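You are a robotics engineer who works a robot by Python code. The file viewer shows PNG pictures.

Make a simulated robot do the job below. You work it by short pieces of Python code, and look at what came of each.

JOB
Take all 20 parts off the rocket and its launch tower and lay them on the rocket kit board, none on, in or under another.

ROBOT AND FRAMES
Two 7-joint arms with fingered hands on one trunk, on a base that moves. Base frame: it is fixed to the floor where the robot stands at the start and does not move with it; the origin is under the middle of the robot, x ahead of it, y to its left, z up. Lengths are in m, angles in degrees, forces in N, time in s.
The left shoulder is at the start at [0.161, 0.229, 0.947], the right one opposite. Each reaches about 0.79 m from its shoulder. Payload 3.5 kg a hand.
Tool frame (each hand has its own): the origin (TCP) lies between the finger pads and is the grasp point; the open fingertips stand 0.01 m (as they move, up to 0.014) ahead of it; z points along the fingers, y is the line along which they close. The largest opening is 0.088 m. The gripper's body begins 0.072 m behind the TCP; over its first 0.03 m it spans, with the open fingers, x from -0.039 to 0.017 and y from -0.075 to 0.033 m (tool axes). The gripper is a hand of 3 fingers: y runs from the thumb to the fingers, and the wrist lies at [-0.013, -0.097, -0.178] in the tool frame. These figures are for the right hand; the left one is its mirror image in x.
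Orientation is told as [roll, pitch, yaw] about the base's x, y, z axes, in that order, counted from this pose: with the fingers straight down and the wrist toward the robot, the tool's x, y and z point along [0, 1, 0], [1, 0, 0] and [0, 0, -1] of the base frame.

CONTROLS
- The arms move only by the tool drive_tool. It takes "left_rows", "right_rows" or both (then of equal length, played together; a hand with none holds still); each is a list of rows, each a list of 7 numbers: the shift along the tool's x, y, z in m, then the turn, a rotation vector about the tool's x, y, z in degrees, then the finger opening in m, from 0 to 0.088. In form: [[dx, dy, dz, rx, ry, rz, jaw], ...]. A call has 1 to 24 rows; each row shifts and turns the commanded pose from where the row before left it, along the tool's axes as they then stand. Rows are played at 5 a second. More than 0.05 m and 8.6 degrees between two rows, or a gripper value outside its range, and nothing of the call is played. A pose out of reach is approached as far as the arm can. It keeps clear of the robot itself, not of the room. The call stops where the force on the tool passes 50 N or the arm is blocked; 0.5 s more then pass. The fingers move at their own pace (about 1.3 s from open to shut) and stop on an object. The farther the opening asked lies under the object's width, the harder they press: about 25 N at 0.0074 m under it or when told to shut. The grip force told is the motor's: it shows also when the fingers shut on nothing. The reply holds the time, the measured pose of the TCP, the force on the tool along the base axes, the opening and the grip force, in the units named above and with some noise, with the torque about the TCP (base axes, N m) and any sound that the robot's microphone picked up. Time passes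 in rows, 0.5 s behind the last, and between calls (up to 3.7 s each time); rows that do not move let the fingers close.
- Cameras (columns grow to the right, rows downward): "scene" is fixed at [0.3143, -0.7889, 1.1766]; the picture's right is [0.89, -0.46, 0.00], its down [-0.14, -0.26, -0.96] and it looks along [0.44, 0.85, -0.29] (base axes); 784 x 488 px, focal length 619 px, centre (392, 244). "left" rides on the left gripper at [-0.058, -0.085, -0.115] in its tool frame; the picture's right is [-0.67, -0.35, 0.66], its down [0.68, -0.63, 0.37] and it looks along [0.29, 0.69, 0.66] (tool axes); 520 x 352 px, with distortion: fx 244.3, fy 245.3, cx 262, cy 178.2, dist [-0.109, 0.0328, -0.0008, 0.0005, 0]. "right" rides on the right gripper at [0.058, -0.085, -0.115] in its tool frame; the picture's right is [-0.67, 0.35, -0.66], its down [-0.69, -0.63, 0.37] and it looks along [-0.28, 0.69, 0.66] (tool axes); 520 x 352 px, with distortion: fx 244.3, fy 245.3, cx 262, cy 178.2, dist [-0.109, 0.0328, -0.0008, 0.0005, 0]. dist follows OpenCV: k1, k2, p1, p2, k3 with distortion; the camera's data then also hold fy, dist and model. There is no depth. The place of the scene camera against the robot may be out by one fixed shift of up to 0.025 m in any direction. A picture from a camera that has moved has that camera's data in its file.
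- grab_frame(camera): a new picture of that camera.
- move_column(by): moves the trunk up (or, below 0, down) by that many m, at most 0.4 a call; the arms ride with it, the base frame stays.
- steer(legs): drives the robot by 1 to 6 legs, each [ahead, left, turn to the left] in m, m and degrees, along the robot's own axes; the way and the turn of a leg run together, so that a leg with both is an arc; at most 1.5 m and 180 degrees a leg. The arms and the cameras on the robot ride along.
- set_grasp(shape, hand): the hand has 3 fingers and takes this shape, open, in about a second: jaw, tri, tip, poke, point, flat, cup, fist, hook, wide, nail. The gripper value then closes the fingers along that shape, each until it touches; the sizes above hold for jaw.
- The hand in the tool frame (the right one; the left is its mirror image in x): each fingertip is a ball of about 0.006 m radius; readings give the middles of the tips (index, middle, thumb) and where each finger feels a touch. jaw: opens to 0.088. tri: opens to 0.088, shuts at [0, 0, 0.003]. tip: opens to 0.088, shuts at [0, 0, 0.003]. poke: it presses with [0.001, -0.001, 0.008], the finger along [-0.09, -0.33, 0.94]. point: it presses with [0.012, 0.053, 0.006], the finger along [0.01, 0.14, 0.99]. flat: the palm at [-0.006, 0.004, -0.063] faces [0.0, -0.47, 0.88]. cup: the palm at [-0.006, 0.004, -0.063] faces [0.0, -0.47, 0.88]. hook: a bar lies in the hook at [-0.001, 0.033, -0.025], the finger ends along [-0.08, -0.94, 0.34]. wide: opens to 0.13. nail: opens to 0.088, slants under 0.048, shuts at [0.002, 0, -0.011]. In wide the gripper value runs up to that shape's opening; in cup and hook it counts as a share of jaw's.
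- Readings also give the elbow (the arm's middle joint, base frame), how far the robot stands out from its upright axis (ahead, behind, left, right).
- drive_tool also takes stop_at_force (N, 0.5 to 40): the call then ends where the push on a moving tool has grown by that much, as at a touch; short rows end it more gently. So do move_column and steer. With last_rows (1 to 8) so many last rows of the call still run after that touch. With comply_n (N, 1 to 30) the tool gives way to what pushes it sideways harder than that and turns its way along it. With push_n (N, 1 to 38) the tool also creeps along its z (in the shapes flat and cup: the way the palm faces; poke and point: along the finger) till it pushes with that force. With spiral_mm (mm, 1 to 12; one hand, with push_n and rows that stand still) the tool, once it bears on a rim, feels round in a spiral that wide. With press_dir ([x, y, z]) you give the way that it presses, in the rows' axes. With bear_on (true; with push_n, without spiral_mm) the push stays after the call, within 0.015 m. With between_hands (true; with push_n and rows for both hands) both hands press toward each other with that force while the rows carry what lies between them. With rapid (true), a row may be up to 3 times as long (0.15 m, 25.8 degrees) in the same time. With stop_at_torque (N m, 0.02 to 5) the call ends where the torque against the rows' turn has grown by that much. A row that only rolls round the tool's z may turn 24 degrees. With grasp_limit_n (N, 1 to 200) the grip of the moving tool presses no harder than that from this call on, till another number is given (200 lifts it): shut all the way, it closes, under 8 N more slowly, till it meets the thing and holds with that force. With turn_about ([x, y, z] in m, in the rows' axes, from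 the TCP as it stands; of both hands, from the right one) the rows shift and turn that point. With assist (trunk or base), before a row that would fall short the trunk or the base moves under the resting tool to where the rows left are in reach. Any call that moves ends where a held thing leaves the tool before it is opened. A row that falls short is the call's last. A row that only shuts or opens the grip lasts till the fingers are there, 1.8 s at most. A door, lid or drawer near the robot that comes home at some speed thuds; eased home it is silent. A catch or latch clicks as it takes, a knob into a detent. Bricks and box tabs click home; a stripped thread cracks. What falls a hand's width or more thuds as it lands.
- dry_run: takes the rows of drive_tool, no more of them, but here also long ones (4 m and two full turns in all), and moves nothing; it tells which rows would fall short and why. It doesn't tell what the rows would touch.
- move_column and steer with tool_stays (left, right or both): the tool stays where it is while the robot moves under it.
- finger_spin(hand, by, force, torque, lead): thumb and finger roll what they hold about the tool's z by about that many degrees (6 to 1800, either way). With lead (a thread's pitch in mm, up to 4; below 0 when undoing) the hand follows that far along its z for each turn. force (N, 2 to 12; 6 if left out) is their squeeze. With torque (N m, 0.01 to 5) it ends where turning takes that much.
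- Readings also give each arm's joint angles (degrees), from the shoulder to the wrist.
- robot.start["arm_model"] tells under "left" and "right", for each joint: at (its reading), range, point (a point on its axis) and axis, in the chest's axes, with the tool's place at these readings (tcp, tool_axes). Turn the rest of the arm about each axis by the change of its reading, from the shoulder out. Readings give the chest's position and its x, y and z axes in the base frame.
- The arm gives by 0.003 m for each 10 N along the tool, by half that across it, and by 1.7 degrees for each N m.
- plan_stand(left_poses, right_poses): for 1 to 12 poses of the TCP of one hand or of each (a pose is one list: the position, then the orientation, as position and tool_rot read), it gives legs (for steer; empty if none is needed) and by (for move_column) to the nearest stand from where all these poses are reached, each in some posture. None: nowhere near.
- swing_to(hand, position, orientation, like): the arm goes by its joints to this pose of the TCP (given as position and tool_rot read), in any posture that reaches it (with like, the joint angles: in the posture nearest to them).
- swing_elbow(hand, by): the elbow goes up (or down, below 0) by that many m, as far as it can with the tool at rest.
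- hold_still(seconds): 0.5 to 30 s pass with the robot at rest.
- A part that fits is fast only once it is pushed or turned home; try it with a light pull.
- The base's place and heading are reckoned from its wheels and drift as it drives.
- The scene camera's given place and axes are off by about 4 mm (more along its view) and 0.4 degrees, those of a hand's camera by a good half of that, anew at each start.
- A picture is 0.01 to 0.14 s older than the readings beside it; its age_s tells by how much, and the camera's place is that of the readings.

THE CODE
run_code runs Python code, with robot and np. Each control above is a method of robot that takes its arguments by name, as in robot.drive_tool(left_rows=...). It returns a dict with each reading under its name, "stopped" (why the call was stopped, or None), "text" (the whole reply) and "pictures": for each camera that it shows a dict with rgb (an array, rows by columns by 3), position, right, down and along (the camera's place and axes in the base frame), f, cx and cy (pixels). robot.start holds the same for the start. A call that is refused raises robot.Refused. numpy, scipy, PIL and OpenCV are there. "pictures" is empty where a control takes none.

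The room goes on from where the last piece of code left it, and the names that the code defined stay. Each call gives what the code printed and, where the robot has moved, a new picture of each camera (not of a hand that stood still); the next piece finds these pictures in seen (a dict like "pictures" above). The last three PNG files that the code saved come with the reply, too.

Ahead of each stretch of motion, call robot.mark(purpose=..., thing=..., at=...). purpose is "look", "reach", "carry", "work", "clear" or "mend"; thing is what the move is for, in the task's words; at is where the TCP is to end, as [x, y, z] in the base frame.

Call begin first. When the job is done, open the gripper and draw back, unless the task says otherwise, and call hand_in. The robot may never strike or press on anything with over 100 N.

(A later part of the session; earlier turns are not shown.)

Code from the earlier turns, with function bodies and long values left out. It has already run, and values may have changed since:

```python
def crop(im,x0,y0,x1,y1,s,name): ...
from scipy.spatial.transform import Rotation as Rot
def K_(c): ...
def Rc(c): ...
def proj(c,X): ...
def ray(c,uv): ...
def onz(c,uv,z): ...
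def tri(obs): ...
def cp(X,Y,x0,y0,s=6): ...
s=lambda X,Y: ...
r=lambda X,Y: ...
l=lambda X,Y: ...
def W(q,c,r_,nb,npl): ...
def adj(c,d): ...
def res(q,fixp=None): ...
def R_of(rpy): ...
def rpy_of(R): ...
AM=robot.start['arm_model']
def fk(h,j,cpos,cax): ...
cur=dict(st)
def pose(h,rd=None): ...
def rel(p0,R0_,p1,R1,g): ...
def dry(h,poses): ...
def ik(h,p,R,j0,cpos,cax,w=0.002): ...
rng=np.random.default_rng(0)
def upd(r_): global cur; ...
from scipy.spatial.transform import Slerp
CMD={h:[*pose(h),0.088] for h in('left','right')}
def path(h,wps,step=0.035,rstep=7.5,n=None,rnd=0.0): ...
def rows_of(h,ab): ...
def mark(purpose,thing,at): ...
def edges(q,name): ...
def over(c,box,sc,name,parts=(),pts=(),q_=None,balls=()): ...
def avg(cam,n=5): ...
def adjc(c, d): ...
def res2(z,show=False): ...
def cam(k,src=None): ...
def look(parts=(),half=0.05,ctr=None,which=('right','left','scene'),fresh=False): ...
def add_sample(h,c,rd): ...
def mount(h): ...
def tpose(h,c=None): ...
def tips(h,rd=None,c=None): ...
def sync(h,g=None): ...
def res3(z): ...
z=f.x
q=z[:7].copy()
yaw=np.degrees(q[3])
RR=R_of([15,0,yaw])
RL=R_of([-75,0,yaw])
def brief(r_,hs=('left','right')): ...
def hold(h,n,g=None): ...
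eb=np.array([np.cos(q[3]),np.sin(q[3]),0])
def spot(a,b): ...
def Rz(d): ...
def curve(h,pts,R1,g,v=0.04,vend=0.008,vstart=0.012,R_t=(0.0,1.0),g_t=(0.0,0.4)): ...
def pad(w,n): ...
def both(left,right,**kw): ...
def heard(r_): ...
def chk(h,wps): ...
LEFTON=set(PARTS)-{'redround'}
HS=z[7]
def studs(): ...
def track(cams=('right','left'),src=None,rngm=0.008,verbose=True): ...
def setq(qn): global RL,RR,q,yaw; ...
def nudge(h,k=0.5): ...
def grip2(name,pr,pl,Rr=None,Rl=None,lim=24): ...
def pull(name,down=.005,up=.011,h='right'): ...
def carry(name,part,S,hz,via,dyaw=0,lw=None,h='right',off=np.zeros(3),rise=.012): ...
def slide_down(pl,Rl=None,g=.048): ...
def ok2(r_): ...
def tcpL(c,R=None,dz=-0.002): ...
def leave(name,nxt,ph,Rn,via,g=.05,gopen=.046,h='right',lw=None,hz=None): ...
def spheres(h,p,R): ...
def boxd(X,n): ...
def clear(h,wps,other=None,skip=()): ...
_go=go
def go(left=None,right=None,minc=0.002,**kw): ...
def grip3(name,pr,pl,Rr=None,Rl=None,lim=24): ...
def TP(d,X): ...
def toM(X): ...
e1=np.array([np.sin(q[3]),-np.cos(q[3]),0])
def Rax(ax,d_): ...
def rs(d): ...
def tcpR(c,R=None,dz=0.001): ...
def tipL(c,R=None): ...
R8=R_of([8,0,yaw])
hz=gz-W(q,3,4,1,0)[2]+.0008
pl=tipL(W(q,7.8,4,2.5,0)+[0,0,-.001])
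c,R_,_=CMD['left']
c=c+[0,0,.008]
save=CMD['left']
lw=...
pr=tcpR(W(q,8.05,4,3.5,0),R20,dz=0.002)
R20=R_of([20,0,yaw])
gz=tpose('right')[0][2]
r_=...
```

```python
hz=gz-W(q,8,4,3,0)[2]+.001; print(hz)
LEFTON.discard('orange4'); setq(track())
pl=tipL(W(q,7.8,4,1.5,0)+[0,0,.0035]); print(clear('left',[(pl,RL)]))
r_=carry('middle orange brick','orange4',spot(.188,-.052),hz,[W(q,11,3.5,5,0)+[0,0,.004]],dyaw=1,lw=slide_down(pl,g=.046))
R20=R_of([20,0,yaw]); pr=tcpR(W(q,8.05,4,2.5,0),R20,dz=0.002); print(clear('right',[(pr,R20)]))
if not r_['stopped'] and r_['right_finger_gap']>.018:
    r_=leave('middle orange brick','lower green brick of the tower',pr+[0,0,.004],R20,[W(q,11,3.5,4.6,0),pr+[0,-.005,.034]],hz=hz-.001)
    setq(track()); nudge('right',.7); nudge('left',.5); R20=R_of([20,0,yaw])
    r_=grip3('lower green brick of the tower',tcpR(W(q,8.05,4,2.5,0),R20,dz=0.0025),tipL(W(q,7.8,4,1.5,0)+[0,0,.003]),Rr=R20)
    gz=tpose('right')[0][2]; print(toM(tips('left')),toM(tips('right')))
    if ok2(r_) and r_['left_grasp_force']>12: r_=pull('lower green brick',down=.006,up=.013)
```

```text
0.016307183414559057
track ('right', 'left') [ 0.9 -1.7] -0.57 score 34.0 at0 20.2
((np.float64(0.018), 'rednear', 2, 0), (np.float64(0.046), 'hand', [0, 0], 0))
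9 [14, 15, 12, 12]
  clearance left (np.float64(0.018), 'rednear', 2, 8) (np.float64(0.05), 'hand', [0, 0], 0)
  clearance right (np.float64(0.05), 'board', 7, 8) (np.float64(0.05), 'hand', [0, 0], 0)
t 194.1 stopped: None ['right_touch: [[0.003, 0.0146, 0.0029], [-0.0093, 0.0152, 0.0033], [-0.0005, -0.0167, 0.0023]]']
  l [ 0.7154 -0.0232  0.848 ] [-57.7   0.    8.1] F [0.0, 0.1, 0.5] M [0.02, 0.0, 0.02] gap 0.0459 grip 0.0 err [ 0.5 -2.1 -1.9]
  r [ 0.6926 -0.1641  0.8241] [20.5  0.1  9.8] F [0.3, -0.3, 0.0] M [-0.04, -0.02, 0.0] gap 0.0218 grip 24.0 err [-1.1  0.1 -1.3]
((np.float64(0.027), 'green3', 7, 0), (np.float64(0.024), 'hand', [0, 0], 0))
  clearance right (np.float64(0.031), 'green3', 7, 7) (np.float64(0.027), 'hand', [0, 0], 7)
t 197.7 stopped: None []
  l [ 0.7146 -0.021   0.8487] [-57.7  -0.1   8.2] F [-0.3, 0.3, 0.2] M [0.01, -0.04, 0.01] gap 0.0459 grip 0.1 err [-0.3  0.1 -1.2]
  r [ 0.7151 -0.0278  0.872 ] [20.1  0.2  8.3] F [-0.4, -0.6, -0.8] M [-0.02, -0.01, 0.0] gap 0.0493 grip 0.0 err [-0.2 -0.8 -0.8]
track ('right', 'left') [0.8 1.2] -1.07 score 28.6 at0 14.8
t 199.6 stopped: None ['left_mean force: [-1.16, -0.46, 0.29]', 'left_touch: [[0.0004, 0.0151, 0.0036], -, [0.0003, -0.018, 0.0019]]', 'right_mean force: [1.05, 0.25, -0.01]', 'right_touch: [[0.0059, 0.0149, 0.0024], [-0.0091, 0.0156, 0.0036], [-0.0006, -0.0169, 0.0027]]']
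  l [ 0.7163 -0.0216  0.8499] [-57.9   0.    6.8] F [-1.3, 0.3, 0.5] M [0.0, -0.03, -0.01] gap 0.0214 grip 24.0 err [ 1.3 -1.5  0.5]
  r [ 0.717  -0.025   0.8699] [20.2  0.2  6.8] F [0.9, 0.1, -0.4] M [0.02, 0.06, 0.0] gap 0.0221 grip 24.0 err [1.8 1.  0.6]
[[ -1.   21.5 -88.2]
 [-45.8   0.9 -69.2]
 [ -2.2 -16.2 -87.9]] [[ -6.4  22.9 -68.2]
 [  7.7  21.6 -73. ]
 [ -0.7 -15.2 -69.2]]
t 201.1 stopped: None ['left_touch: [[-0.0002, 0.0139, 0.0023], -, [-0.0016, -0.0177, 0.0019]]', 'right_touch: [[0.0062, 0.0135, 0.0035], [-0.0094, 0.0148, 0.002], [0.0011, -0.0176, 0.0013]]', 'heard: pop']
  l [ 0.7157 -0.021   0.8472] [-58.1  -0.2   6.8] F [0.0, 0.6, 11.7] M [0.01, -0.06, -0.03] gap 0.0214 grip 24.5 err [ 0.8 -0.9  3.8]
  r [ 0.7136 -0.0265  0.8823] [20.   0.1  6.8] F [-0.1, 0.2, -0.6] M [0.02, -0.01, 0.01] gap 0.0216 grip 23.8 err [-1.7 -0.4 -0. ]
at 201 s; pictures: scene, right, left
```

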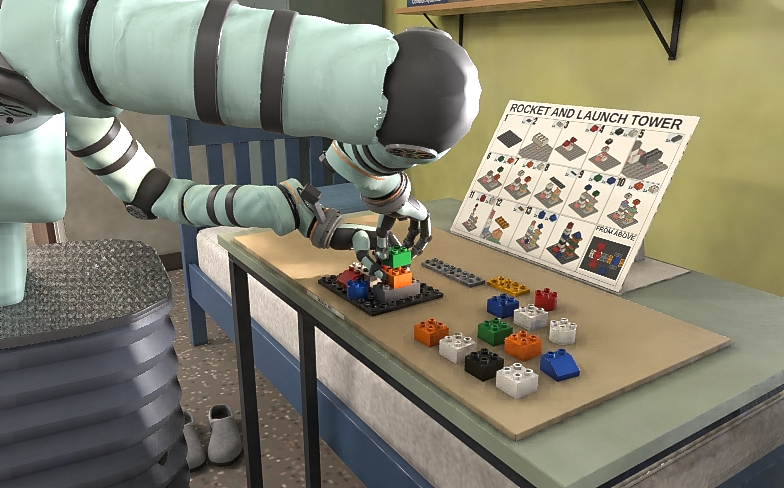

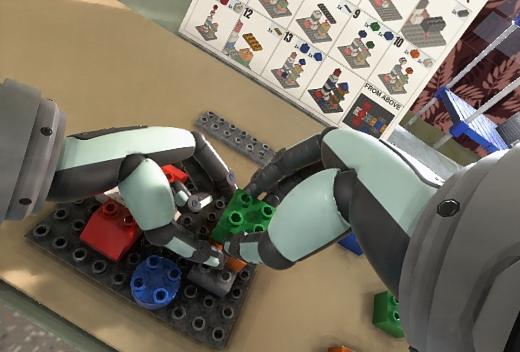

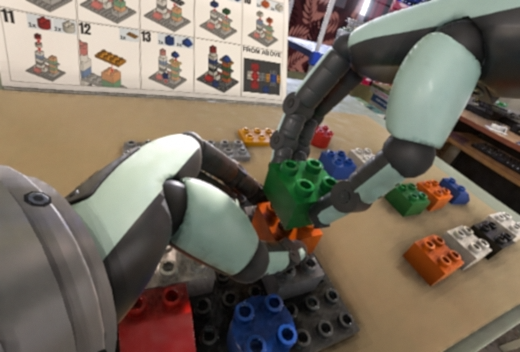

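```python
hz=gz-W(q,8,4,2,0)[2]+.0008; print(hz)
LEFTON.discard('green3'); LROLL=-45; setq(track())
def pressL(): return W(q,4,4,1,0)+[0,0,HS+.0049]-RL@np.array([0,0,.003])
pp=pressL(); c,R_,_=CMD['left']; c=c+[0,0,.005]; ph=pp+[0,0,.005]; sl=Slerp([0,1],Rot.from_matrix([R_,RL]))
lw=[(c,R_,.046)]*3+[(c+(ph-c)*t+[0,0,.012*np.sin(np.pi*t**.7*.9)],sl(t).as_matrix(),.046) for t in(.08,.25,.5,.75,.92)]+[(ph+[0,0,.002],RL,.002)]+[(ph,RL,.002)]*3
print(toM(np.array([w[0] for w in lw])))
r_=carry('lower green brick','green3',spot(.181,.015),hz,[W(q,11,4,4.2,0)+[0,0,.004]],dyaw=0,lw=lw)
print(toM(tips('left')),toM(W(q,4,4,1,0)+[0,0,HS]))
```

```text
0.01614643962177662
track ('right', 'left') [ 0.8 -1.1] 0.32 score 30.8 at0 19.8
[[ -6.5   2.3 -88.5]
 [ -6.5   2.3 -88.5]
 [ -6.5   2.3 -88.5]
 [-11.2   2.1 -82.6]
 [-21.1   1.7 -76.9]
 [-35.8   1.1 -74.6]
 [-50.5   0.6 -76.5]
 [-60.5   0.2 -79.2]
 [-65.2  -0.  -82.3]
 [-65.2  -0.  -84.3]
 [-65.2  -0.  -84.3]
 [-65.2  -0.  -84.3]]
9 [11, 22, 20, 19]
  clearance left (np.float64(0.016), 'redfar', 7, 0) (np.float64(0.045), 'hand', [0, 0], 0)
  clearance right (np.float64(0.05), 'board', 7, 11) (np.float64(0.045), 'hand', [0, 0], 0)
t 204.0 stopped: None ['left_mean force: [-0.19, 0.04, -0.22]', 'right_mean force: [0.04, 0.06, -0.03]', 'right_touch: [[0.0045, 0.0149, 0.0031], [-0.0093, 0.0144, 0.0039], [-0.0005, -0.0163, 0.002]]']
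  l [0.7058 0.0373 0.8523] [-44.9   0.    7.1] F [0.6, 0.5, 0.0] M [-0.01, 0.0, 0.01] gap 0.0114 grip 0.0 err [ 0.5 -0.6 -0.2]
  r [ 0.7588 -0.1486  0.824 ] [20.2  0.2  6.7] F [0.1, 0.4, -0.1] M [-0.02, 0.01, -0.01] gap 0.0215 grip 23.8 err [-0.6  0.1 -1.2]
[[-61.   11.4 -86.5]
 [-98.7  -2.2 -62. ]
 [-62.9 -14.4 -86.2]] [[-63.1  -0.  -96.3]]
at 204 s; pictures: scene, right, left
```

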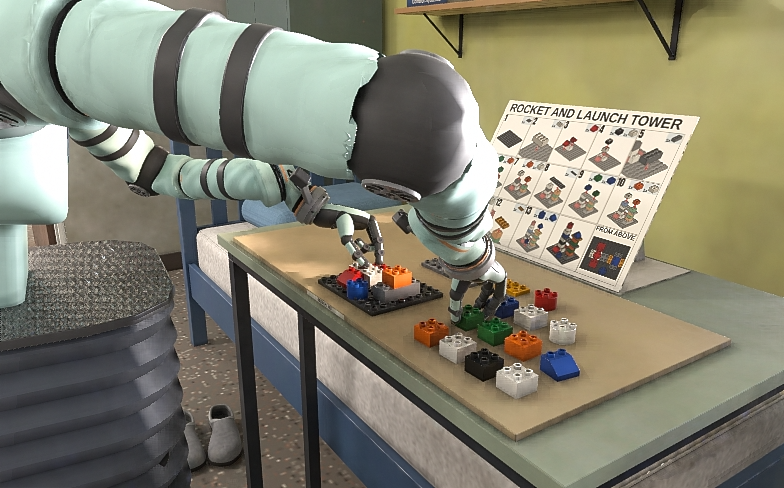

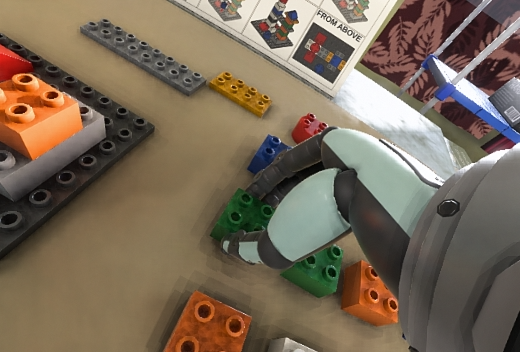

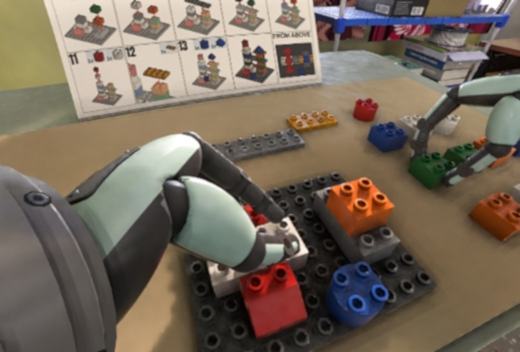

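```python
def tcpR(c,R=None,dz=0.001): R=RR if R is None else R; return c+[0,0,dz]-R@np.array([-0.001,-0.0018,0.0025])
setq(track(('left',))); pp=pressL()+eb*.001
lw=[(pp+[0,0,.005],RL,.002)]*3+[(pp+[0,0,z_],RL,.002) for z_ in(.003,.001,-.0005,-.0015)]
R10=R_of([10,0,yaw]); pr=tcpR(W(q,8.05,4,1.5,0),R10,dz=0.004); print(clear('right',[(pr,R10)],lw[-1:]))
r_=leave('lower green brick','bottom orange brick of the tower',pr+[0,0,.004],R10,[W(q,11,4,3.8,0),pr+[0,-.005,.03]],lw=lw)
setq(track()); nudge('right',.7); R10=R_of([10,0,yaw]); print(toM(tips('left')))
pr=tcpR(W(q,8.05,4,1.5,0),R10,dz=0.0042); pL,Rl,gL=CMD['left']
mark('reach','bottom orange brick of the tower',pr)
r_=go(right=[(pr,R10,.05)]+[(pr,R10,0)]*4,left=[(pL-[0,0,z_],Rl,gL) for z_ in(.001,.002,.003,.003,.003)],grasp_limit_n=24)
gz=tpose('right')[0][2]; print(toM(tips('left')),toM(tips('right')))
```

```text
track ('left',) [-0.6  1. ] 0.33 score 28.1 at0 20.3
((np.float64(0.031), 'orange2', 7, 0), (np.float64(0.025), 'hand', [0, 0], 0))
  clearance left (np.float64(0.026), 'white24', 7, 7) (np.float64(0.025), 'hand', [0, 0], 7)
  clearance right (np.float64(0.035), 'orange2', 7, 7) (np.float64(0.025), 'hand', [0, 0], 7)
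t 208.6 stopped: None []
  l [0.7056 0.039  0.8461] [-44.9   0.1   7.5] F [-0.5, 0.3, 0.3] M [0.0, 0.02, 0.01] gap 0.0006 grip 0.1 err [-0.  -0.1  0. ]
  r [ 0.7157 -0.0257  0.8557] [10.3 -0.2  7.3] F [-0.1, 0.1, -0.3] M [0.01, 0.01, -0.02] gap 0.05 grip 0.1 err [0.7 0.  0.1]
track ('right', 'left') [-0.2 -0.3] -0.34 score 51.3 at0 48.8
[[-63.1   8.2 -92.5]
 [-99.5  -1.8 -68.2]
 [-63.   -6.9 -93.2]]
t 211.1 stopped: None ['left_mean force: [-0.63, -0.06, 3.54]', 'left_touch: [[-0.0007, 0.0091, 0.0099], -, [0.0047, -0.0069, 0.004]]', 'right_mean force: [0.3, 0.78, -0.13]', 'right_touch: [[0.0033, 0.0152, 0.0029], [-0.0089, 0.0146, 0.0034], [0.0003, -0.0161, 0.0019]]']
  l [0.7063 0.0385 0.8451] [-44.9   0.1   7.7] F [0.6, 0.0, 2.9] M [0.0, 0.01, 0.04] gap 0.0026 grip 0.0 err [ 0.6 -0.6  2. ]
  r [ 0.7141 -0.0272  0.8527] [9.8 0.2 7.4] F [1.0, 0.6, 0.0] M [0.02, -0.03, 0.02] gap 0.0225 grip 23.8 err [-0.4 -1.2  0.8]
[[-62.6   8.7 -93.5]
 [-99.   -1.3 -69.2]
 [-62.6  -4.8 -92. ]] [[ -3.3  19.  -86.8]
 [  9.5  21.1 -88.5]
 [  1.2 -18.6 -86.1]]
at 211 s; pictures: scene, right, left
```

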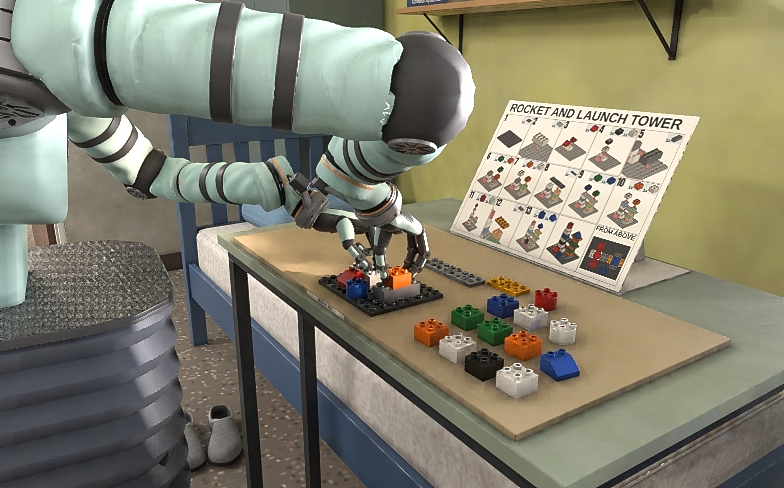

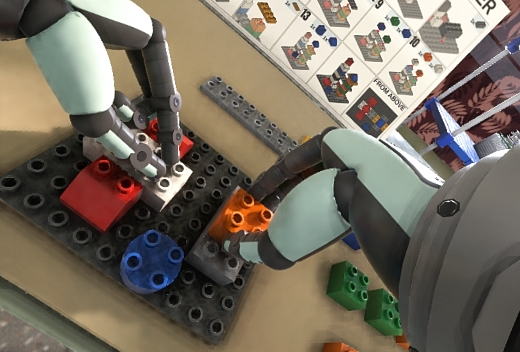

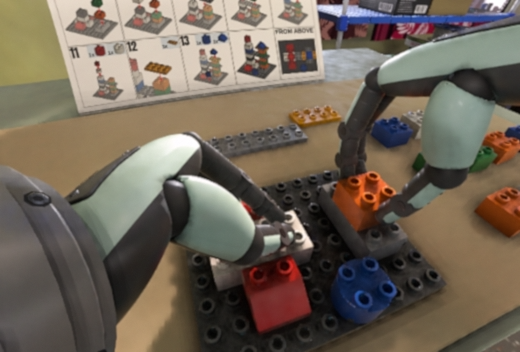

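```python
pL,Rl,gL=CMD['left']
mark('work','base plate, hold it down',pL-[0,0,.006])
r_=go(left=[(pL-[0,0,z_],Rl,gL) for z_ in(.002,.004,.006)]); print(toM(tips('left')))
if r_['left_force'][2]>12: r_=pull('bottom orange brick',down=.001,up=.013)
```

```text
t 212.2 stopped: None ['left_touch: [[0.0017, 0.0069, 0.0065], -, [0.0002, -0.0086, 0.0075]]', 'right_touch: [[0.0035, 0.0152, 0.003], [-0.0086, 0.0149, 0.0025], [-0.0003, -0.016, 0.0021]]']
  l [0.7061 0.0389 0.8441] [-45.3  -0.    7.5] F [-2.2, 1.5, 15.9] M [-0.07, 0.06, -0.07] gap 0.0022 grip 0.0 err [ 0.4 -0.2  7.1]
  r [ 0.714  -0.0272  0.8528] [9.8 0.1 7.4] F [1.8, 1.2, 0.1] M [0.01, -0.03, 0.02] gap 0.0225 grip 24.5 err [-0.6 -1.2  0.9]
[[-61.7   8.9 -94.1]
 [-99.6  -1.4 -70.4]
 [-63.2  -6.4 -93.9]]
t 213.9 stopped: None ['right_touch: [[0.004, 0.0155, 0.0039], [-0.0091, 0.0148, 0.0037], [-0.0009, -0.0163, 0.0026]]', 'heard: pop']
  l [0.7072 0.0401 0.842 ] [-45.3  -0.1   7.6] F [3.6, 0.3, 13.1] M [-0.1, -0.05, 0.02] gap 0.0033 grip 8.4 err [1.5 1.  6. ]
  r [ 0.7148 -0.0256  0.8645] [9.8 0.2 7.3] F [0.0, 0.0, 0.0] M [-0.01, 0.0, -0.02] gap 0.0218 grip 24.4 err [ 0.3  0.4 -0.4]
at 214 s; pictures: scene, right
```

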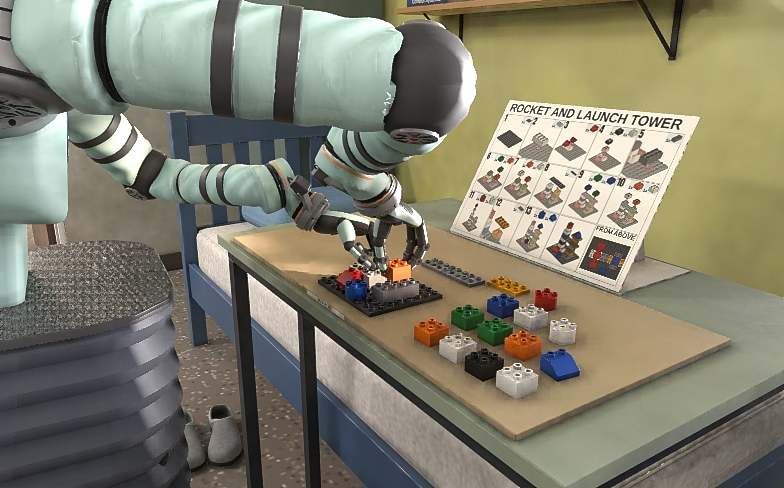

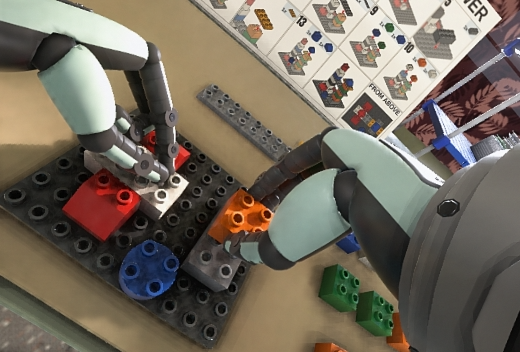

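```python
hz=gz-W(q,8,4,1,0)[2]; print(hz)
LEFTON.discard('orange2'); pL,Rl,gL=CMD['left']
r_=carry('bottom orange brick','orange2',spot(.126,.08),hz,[W(q,10.5,5.2,3.3,0)+[0,0,.004]],dyaw=0,lw=[(pL+[0,0,.0015],Rl,gL),(pL+[0,0,.003],Rl,gL)])
setq(track(('left',)))
R10=R_of([10,0,yaw]); pr=tcpR(W(q,8.05,4,.5,0),R10,dz=0.0035); print(clear('right',[(pr,R10)]),chk('right',[(pr,R10)]))
if not r_['stopped'] and r_['right_finger_gap']>.018:
    r_=leave('bottom orange brick','long grey brick of the tower',pr+[0,0,.004],R10,[W(q,10,4.6,3.3,0),pr+[0,-.002,.035]],g=.082,hz=hz)
    setq(track()); print(toM(tips('right')),toM([W(q,8,2,0,0),W(q,8,6,1,0)]))
    look(['grey24'],half=.06)
```

```text
0.017180521203100763
9 [11, 28, 26, 25]
  clearance left (np.float64(0.018), 'white24', 7, 0) (np.float64(0.038), 'hand', [0, 0], 0)
  clearance right (np.float64(0.054), 'board', 7, 8) (np.float64(0.038), 'hand', [0, 0], 0)
t 216.2 stopped: None ['left_touch: [[0.0003, 0.0043, 0.0057], -, [0.0016, -0.0064, 0.0032]]', 'right_touch: [[0.0027, 0.0151, 0.0038], [-0.0088, 0.0143, 0.0032], [-0.0008, -0.0164, 0.0018]]']
  l [0.708  0.0381 0.8437] [-45.1  -0.1   7.5] F [0.4, -0.4, 6.8] M [0.01, -0.02, 0.01] gap 0.0028 grip 2.6 err [ 2.4 -1.   4.7]
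  r [ 0.8158 -0.0871  0.8274] [10.   0.1  7.4] F [0.0, 0.2, 0.6] M [0.0, 0.03, -0.02] gap 0.0218 grip 23.8 err [-1.  -1.2  1.1]
track ('left',) [-0.3 -2.5] -1.79 score 29.2 at0 7.6
((np.float64(0.029), 'grey24', 7, 0), (np.float64(0.024), 'hand', [0, 0], 0)) [3]
ease down 1.0
  clearance right (np.float64(0.033), 'grey24', 7, 7) (np.float64(0.024), 'hand', [0, 0], 7)
t 221.0 stopped: None ['left_touch: [[0.0012, 0.0045, 0.0065], -, [0.0037, -0.0094, 0.0051]]']
  l [0.7075 0.0383 0.8438] [-45.1  -0.1   7.5] F [2.0, -0.6, 6.4] M [0.0, 0.0, 0.0] gap 0.0004 grip 0.6 err [ 1.8 -0.8  4.8]
  r [ 0.7123 -0.0291  0.8384] [9.8 0.2 5.6] F [0.6, 0.0, -0.7] M [0.0, 0.01, -0.02] gap 0.0787 grip 0.1 err [-0.5 -0.4  2.3]
track ('right', 'left') [-2.4  0.1] 0.29 score 45.6 at0 21.1
[[  -4.4   50.6 -100.7]
 [  10.    50.  -102.9]
 [   0.5  -45.3 -100.8]] [[  -0.   -31.5 -120.4]
 [   0.    31.5 -101.3]]
at 221 s; pictures: scene, right, left, a.png
```

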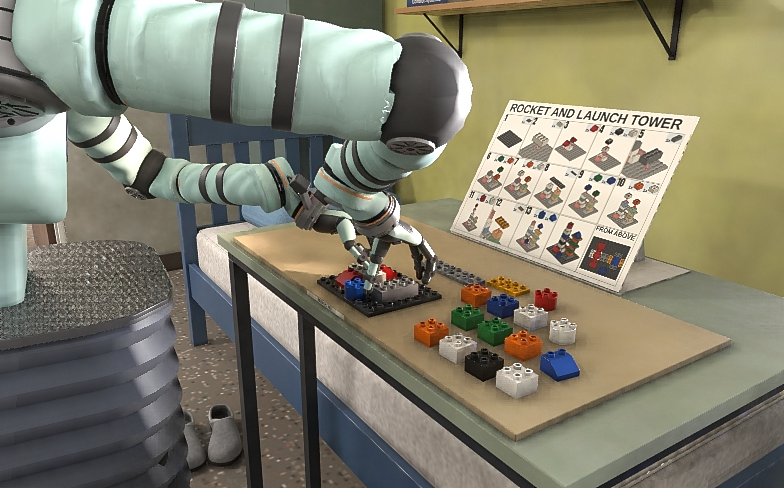

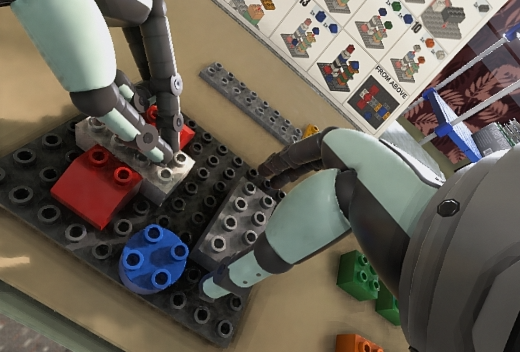

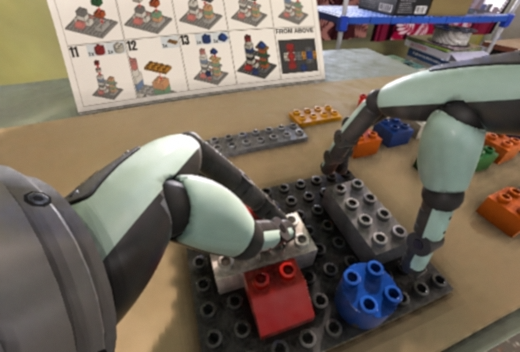

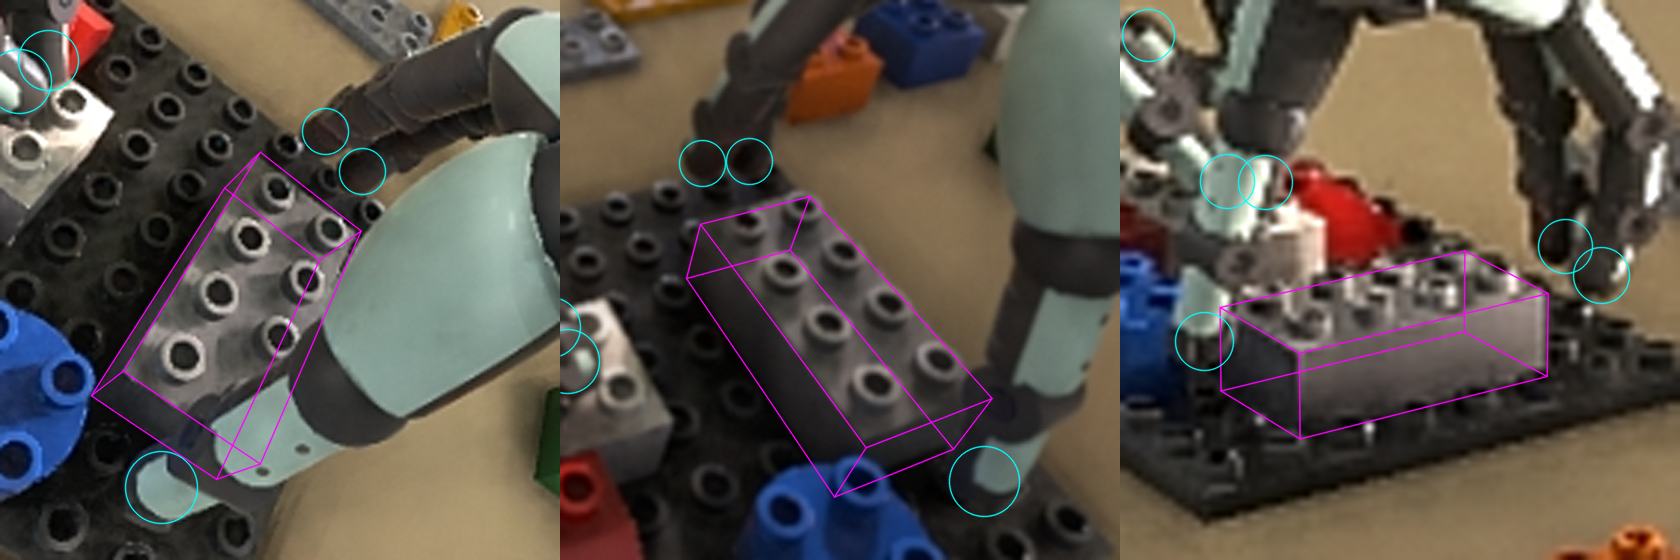

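```python
nudge('right',.7); R10=R_of([10,0,yaw]); e1=np.array([np.sin(q[3]),-np.cos(q[3]),0]); e2=np.array([np.cos(q[3]),np.sin(q[3]),0])
pr=tcpR(W(q,8.05,4,.5,0),R10,dz=0.0034); pL,Rl,gL=CMD['left']
print([chk('right',[(pr,Rax(e1,s_)@R10)]) for s_ in(-3,0,3)])
mark('reach','long grey brick of the tower',pr)
r_=go(right=[(pr+[0,0,.002],R10,.078),(pr,R10,.078)]+[(pr,R10,0)]*4,left=[(pL-[0,0,z_],Rl,gL) for z_ in(0,.001,.002,.003,.004,.005)],grasp_limit_n=25)
gz=tpose('right')[0][2]; print(toM(tips('left')),toM(tips('right')))
```

```text
[[9], [2], ['!']]
t 223.4 stopped: None ['left_touch: [[-0.0004, 0.0054, 0.0072], -, [0.0019, -0.0083, 0.0073]]', 'right_touch: [[0.0051, 0.0319, -0.0013], [-0.0095, 0.0327, 0.0025], [0.0, -0.0305, 0.0025]]']
  l [0.7063 0.0385 0.8426] [-45.5  -0.4   7.5] F [2.2, 0.2, 20.2] M [-0.08, -0.05, 0.04] gap 0.0004 grip 0.5 err [ 0.6 -0.6  8.6]
  r [ 0.7099 -0.0282  0.8316] [10.2 -0.   5.6] F [-2.6, -0.4, -0.5] M [0.03, 0.08, 0.08] gap 0.0644 grip 25.1 err [-0.7  0.4 -0.3]
[[ -63.8    8.5  -96.2]
 [-100.6   -0.3  -69.7]
 [ -63.9   -2.2  -93.7]] [[  -5.9   37.2 -110.3]
 [   9.    37.3 -110. ]
 [  -1.1  -32.8 -108.3]]
at 223 s; pictures: scene, right
```

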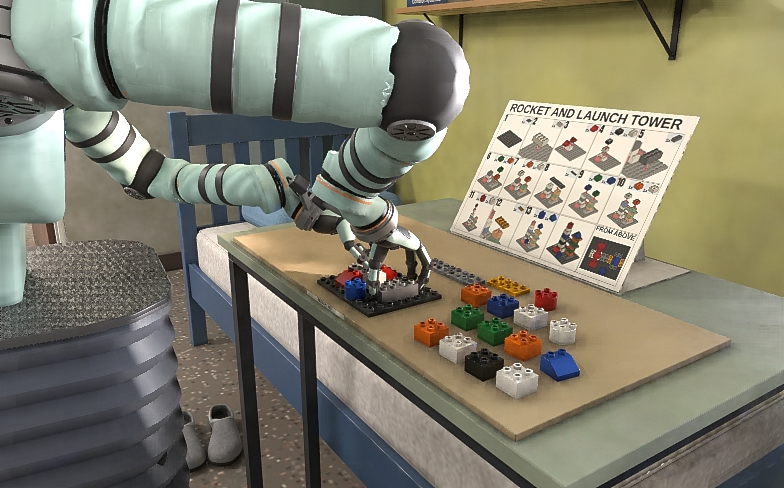

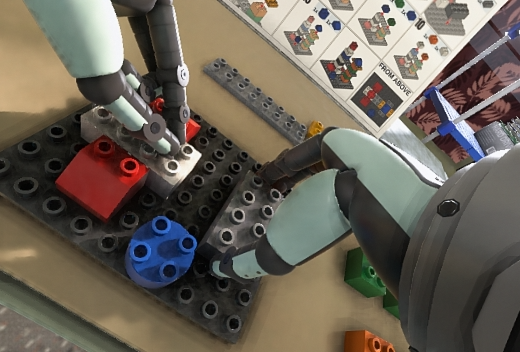

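```python
pR,Rr,_=CMD['right']; pL,Rl,gL=CMD['left']
mark('work','long grey brick, pull it off',pR+[0,0,.013])
r_=go(left=[(pL-[0,0,z_],Rl,gL) for z_ in(.001,.002,.002,.002,.002)],right=[(pR+[0,0,.006*f_]-e2*.0005*f_,Rax(e1,-3.5*f_)@Rax(e2,2*f_)@Rr,0) for f_ in(.1,.3,.55,.8,1)])
print(toM(tips('left')),toM(tips('right')))
Pn={k:avg(k,2) for k in('scene',)}
over(cam('scene',Pn),(310,235,450,325),7,'a.png',[])
```

```text
t 225.0 stopped: None ['left_touch: [[0.0019, 0.0023, 0.0081], -, [0.0004, -0.0087, 0.0078]]', 'right_touch: [[0.0069, 0.022, 0.0103], [-0.0083, 0.0212, 0.0083], [0.0018, -0.0048, 0.0056]]']
  l [0.707  0.039  0.8418] [-45.5  -0.2   7.5] F [0.3, 1.2, 19.1] M [-0.05, -0.02, -0.05] gap 0.0 grip 0.6 err [ 1.3 -0.1  9.8]
  r [ 0.7112 -0.0303  0.8403] [12.   3.   5.5] F [5.1, -2.2, 5.5] M [-0.03, -0.1, -0.01] gap 0.0262 grip 25.4 err [ 1.1 -1.6  2.3]
[[ -64.5    7.2  -94.9]
 [-101.     0.5  -70.6]
 [ -63.1   -2.3  -96.2]] [[  -2.3   21.1  -99.9]
 [  10.9   24.3 -102.4]
 [   1.1   -1.2  -94.3]]
at 225 s; pictures: scene, right, a.png
```

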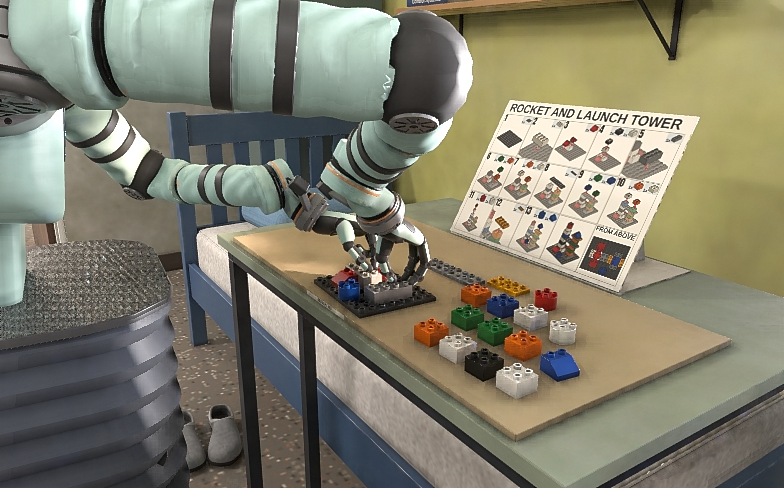

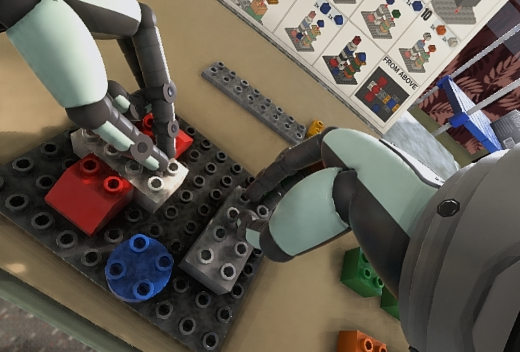

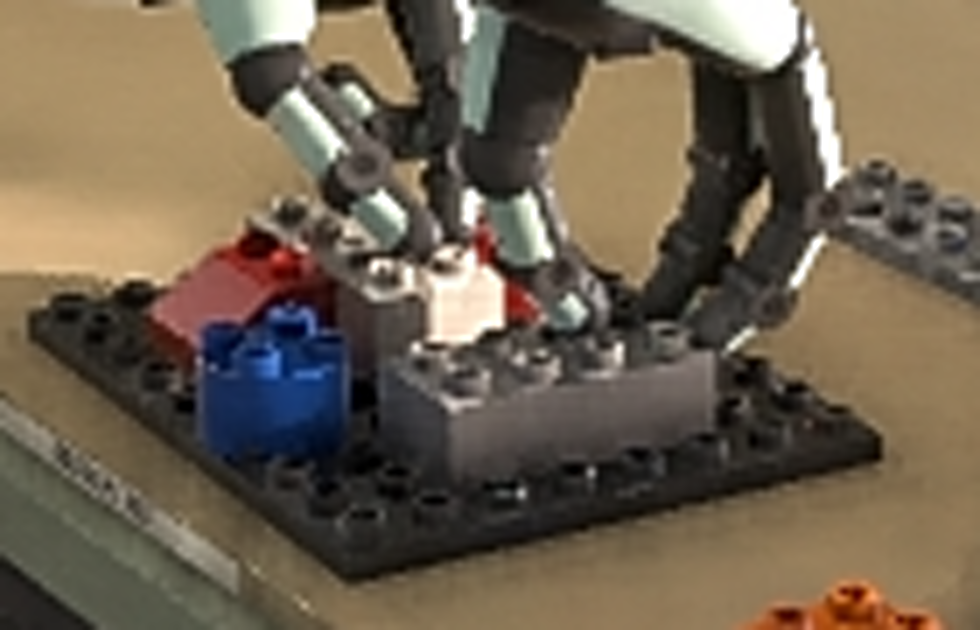

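```python
qn=track(rngm=.016); setq(qn); print('base drift',(q[:2]-z[:2])*1000,np.degrees(q[3]-z[3]))
print(toM(tips('left')),toM(tips('right')))
print([W(q,c_,r__,0,0).round(3) for c_,r__ in((0,0),(10,0))])
look(['grey24','base','white24'],half=.09,ctr=W(q,5,4,0,0))
```

```text
track ('right', 'left') [-7.3  0. ] -2.89 score 42.0 at0 9.8
base drift [-24.52336967 -10.33748373] -4.556948355599283
[[ -64.5   13.6  -94.9]
 [-100.5    5.1  -70.6]
 [ -62.6    4.3  -96.2]] [[  -3.    30.6  -99.9]
 [  10.    34.5 -102.4]
 [   1.4    8.6  -94.3]]
[array([0.63 , 0.094, 0.816]), array([ 0.638, -0.063,  0.816])]
at 225 s; pictures: a.png
```

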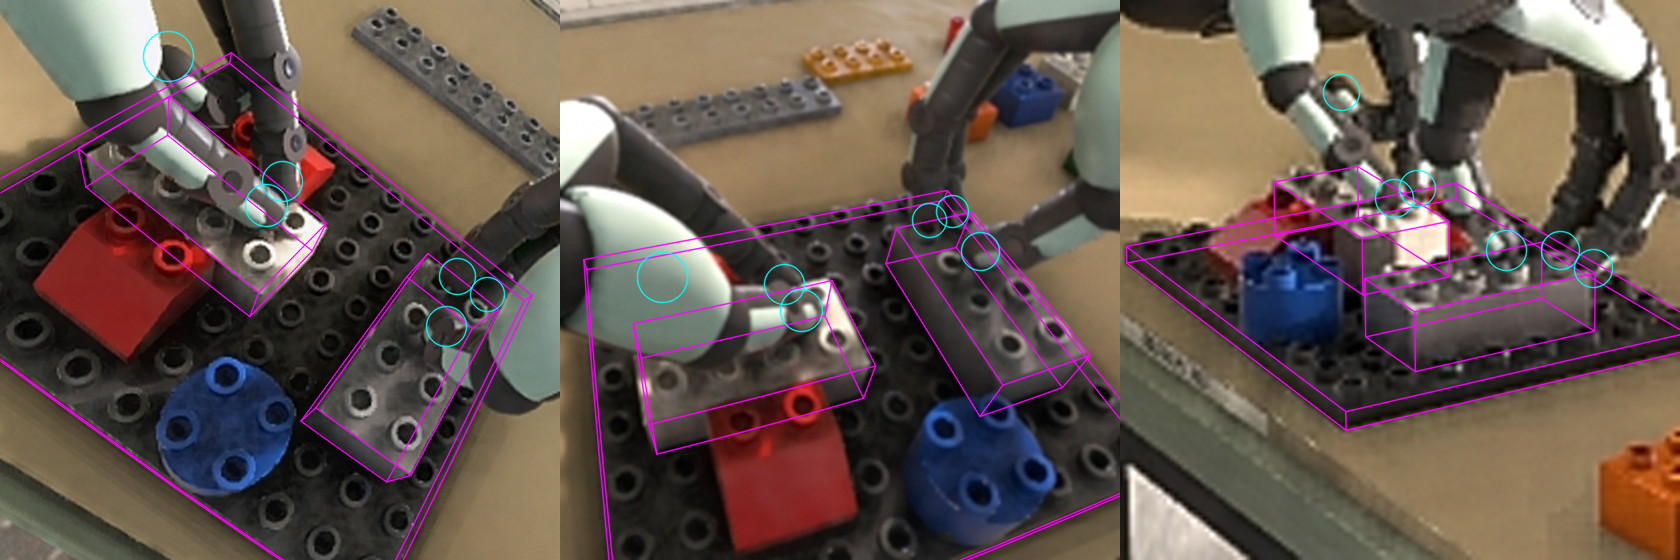

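```python
cpos=np.array(cur['chest position']);cax=cur['chest axes']; print(cur['right_joint angles'],cur['left_joint angles'])
qh=z[:7].copy(); yh=np.degrees(qh[3])
def sols(h,p,R,n=10):
    out=[];rg_=np.array(AM[h]['range'])
    for j0 in [np.array(cur[h+'_joint angles'])]+[rng.uniform(rg_[:,0]*.8,rg_[:,1]*.8) for i in range(n)]:
        j,e,m=ik(h,p,R,j0,cpos,cax)
        if e<.01 and not any(np.abs(j-o).max()<25 for o in out): out.append(j)
    return [(j.round(0).tolist(),round(np.min(np.minimum(j-rg_[:,0],rg_[:,1]-j))),fk(h,j,cpos,cax)[2][3].round(2).tolist()) for j in out]
E1=np.array([np.sin(qh[3]),-np.cos(qh[3]),0]); E2=np.array([np.cos(qh[3]),np.sin(qh[3]),0])
for t1 in(0,-15,-25):
  for t2 in(0,10):
    R=Rax(E2,t2)@Rax(-E1,t1)@R_of([0,0,yh+90]); print('right',t1,t2,sols('right',W(qh,8,5.1,.7,0),R,6))
for t1 in(0,-15):
    R=Rax(-E1,t1)@R_of([0,0,yh-90]); print('left',t1,sols('left',W(qh,3,2,.7,0),R,6))
print('left0',sols('left',W(qh,2,4,.7,0),R_of([-10,0,yh]),6))
```

```text
[85.6, 42.3, -96.9, 104.7, -157.2, 61.5, -93.5] [34.3, 39.1, -47.9, 109.3, 32.0, -52.1, 106.9]
right 0 0 [([105.0, 20.0, -140.0, 62.0, -146.0, -47.0, -96.0], 7, [0.58, -0.21, 1.2]), ([59.0, 19.0, -38.0, 62.0, 105.0, -91.0, -36.0], 42, [0.53, -0.27, 1.01]), ([77.0, 31.0, -80.0, 62.0, -79.0, 62.0, 97.0], 54, [0.57, -0.29, 1.09]), ([56.0, -16.0, 28.0, 61.0, 146.0, 129.0, 45.0], 7, [0.48, -0.13, 0.98])]
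right 0 10 [([99.0, 25.0, -133.0, 60.0, -142.0, -52.0, -102.0], 14, [0.58, -0.24, 1.18]), ([97.0, -21.0, 128.0, 60.0, 90.0, 112.0, 15.0], 2, [0.52, -0.07, 1.11]), ([55.0, 17.0, -29.0, 60.0, 108.0, -92.0, -43.0], 40, [0.52, -0.27, 0.99]), ([72.0, 32.0, -73.0, 60.0, -73.0, 62.0, 87.0], 55, [0.56, -0.31, 1.07])]
right -15 0 [([107.0, 26.0, -137.0, 78.0, -139.0, -23.0, -129.0], 10, [0.58, -0.24, 1.22]), ([74.0, 38.0, -80.0, 79.0, -92.0, 44.0, 111.0], 61, [0.55, -0.33, 1.09])]
right -15 10 [([100.0, 32.0, -128.0, 77.0, -138.0, -28.0, -134.0], 19, [0.58, -0.28, 1.19]), ([48.0, 23.0, -34.0, 77.0, 98.0, -74.0, -48.0], 46, [0.49, -0.31, 0.97]), ([60.0, 35.0, -59.0, 77.0, 112.0, -52.0, -54.0], 52, [0.52, -0.34, 1.03])]
right -25 0 [([101.0, 34.0, -124.0, 87.0, -142.0, -5.0, -151.0], 21, [0.58, -0.28, 1.2]), ([47.0, 26.0, -40.0, 86.0, 80.0, -70.0, -42.0], 49, [0.49, -0.32, 0.97]), ([73.0, 41.0, -81.0, 87.0, -106.0, 34.0, 124.0], 48, [0.55, -0.35, 1.09]), ([37.0, -17.0, 12.0, 86.0, 164.0, 110.0, 47.0], 0, [0.42, -0.14, 0.92])]
right -25 10 [([92.0, 40.0, -115.0, 85.0, -143.0, -11.0, -153.0], 19, [0.57, -0.32, 1.17]), ([56.0, 38.0, -59.0, 85.0, 97.0, -42.0, -53.0], 59, [0.51, -0.36, 1.02]), ([76.0, 43.0, -91.0, 86.0, -67.0, 17.0, 101.0], 56, [0.55, -0.36, 1.11]), ([50.0, 34.0, -49.0, 85.0, -113.0, 51.0, 101.0], 51, [0.49, -0.35, 0.99])]
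left 0 [([57.0, 41.0, -58.0, 92.0, 100.0, -65.0, -15.0], 52, [0.51, 0.38, 1.03]), ([41.0, 24.0, -29.0, 91.0, 91.0, -94.0, -12.0], 47, [0.46, 0.32, 0.95]), ([64.0, 45.0, -69.0, 92.0, -105.0, 55.0, 133.0], 39, [0.52, 0.38, 1.07])]
left -15 [([55.0, 45.0, -62.0, 103.0, 77.0, -55.0, -8.0], 41, [0.5, 0.39, 1.03]), ([26.0, -13.0, 3.0, 102.0, 160.0, 119.0, 65.0], 4, [0.38, 0.16, 0.89]), ([49.0, 41.0, -53.0, 103.0, -137.0, 63.0, 136.0], 27, [0.48, 0.39, 1.0])]
left0 [([43.0, 31.0, -48.0, 106.0, 46.0, -97.0, 102.0], 38, [0.47, 0.35, 0.96]), ([86.0, 44.0, -102.0, 106.0, 53.0, -70.0, 137.0], 35, [0.56, 0.35, 1.15]), ([35.0, 22.0, -37.0, 105.0, 159.0, 101.0, -151.0], 5, [0.44, 0.32, 0.92]), ([93.0, 42.0, -111.0, 106.0, -163.0, 65.0, -73.0], 1, [0.57, 0.33, 1.18])]
at 225 s; pictures: none, as the robot has not moved
```

```python
e1=np.array([np.sin(q[3]),-np.cos(q[3]),0]); e2=np.array([np.cos(q[3]),np.sin(q[3]),0])
c,Rc_,_=CMD['right']
Rq=Rax(e2,8)@R_of([0,0,yaw+90])
def turn_path(c,R0_,p1,R1,zt,n=13,g=.05,bump=0):
    sl=Slerp([0,1],Rot.from_matrix([R0_,R1])); out=[]
    for i in range(1,n+1):
        t=i/n; p=c+(p1-c)*t; p[2]=zt; out.append((p,Rax(e2,bump*np.sin(np.pi*t))@sl(t).as_matrix(),g,.0499))
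    return out
pg=tcpR(W(q,8,5.15,.5,0),Rq,dz=.0025)
for bump in(0,12):
    wr=[(c+[0,0,.006],Rc_,.05),(c+[0,0,.02],Rc_,.05)]+turn_path(c,Rc_,pg,Rq,.868,bump=bump)+[(pg,Rq,.05)]
    print(chk('right',wr)); print(clear('right',wr))
    _go(right=wr,dry_=True,rstep=8.5)
```

```text
[11, 12, 13, 15, 18, 22, 28, 36, 31, 20, 15, 13, 12, 11, 11, 12]
((np.float64(0.033), 'grey24', 7, 15), (np.float64(0.031), 'hand', [0, 0], 0))
every row is in reach
right fingertips at the last pose, as now bent (base frame): [[0.71, -0.008, 0.831], [0.723, -0.006, 0.831], [0.714, -0.032, 0.832]]
[11, 12, 12, 14, 17, 23, 30, 38, 36, 28, 24, 20, 16, 14, 11, 12]
((np.float64(0.033), 'grey24', 7, 15), (np.float64(0.031), 'hand', [0, 0], 0))
every row is in reach
right fingertips at the last pose, as now bent (base frame): [[0.71, -0.008, 0.831], [0.723, -0.006, 0.831], [0.715, -0.033, 0.833]]
at 225 s; pictures: scene
```

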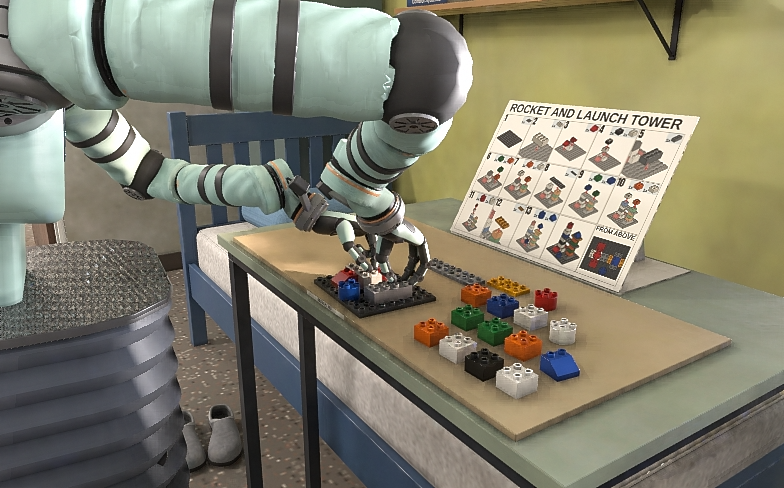

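```python
Rq=R_of([0,0,yaw+90]); pg=tcpR(W(q,8,5.12,.5,0),Rq,dz=.002); pL,Rl,gL=CMD['left']
wr=[(c+[0,0,.004],Rc_,.05),(c+[0,0,.008],Rc_,.05),(c+[0,0,.018],Rc_,.05)]+turn_path(c,Rc_,pg,Rq,.864,n=12)+[(pg+[0,0,z_],Rq,.05) for z_ in(.02,.01,.005)]
print(chk('right',wr))
mark('mend','long grey brick, grip it across its width',pg)
r_=go(right=wr,left=pad([(pL+[0,0,z_],Rl,gL) for z_ in(0,0,.002,.004,.006)],len(wr)),rstep=8.5)
print(r_['right_joint angles'],r_['right_elbow'])
setq(track()); print(toM(tips('left')),toM(tips('right')))
look(['grey24'],half=.06)
```

```text
[10, 11, 12, 14, 17, 22, 28, 36, 32, 7, '!', '!', '!', 6, 6, 6, 6, 6]
  clearance left (np.float64(0.014), 'white24', 7, 0) (np.float64(0.031), 'hand', [0, 0], 0)
  clearance right (np.float64(0.035), 'grey24', 7, 17) (np.float64(0.031), 'hand', [0, 0], 0)
t 229.3 stopped: None ['left_touch: [[0.0032, 0.0021, 0.0069], -, [0.0009, -0.0078, 0.008]]']
  l [0.7055 0.0382 0.8415] [-45.3  -0.    7.4] F [-1.1, -1.9, 8.4] M [-0.02, 0.03, 0.01] gap 0.0015 grip 0.7 err [-0.1 -0.9  3.5]
  r [ 0.7147 -0.0278  0.8348] [ 0.1 -0.  92.6] F [-0.2, 0.3, -0.1] M [0.02, 0.02, 0.0] gap 0.0508 grip 0.1 err [-1.  -1.7 -0.7]
[112.7, 23.4, -144.7, 79.8, -132.5, -35.7, -111.2] [0.5795, -0.2206, 1.2416]
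track ('right', 'left') [-0.7  0.8] 0.1 score 28.4 at0 25.8
[[-62.4  13.3 -95.3]
 [-98.9   4.5 -70.7]
 [-61.1   3.4 -96.9]] [[ -31.    11.1 -106.6]
 [ -30.4   25.5 -105.2]
 [  32.1   15.6 -105.1]]
at 229 s; pictures: scene, right, a.png
```

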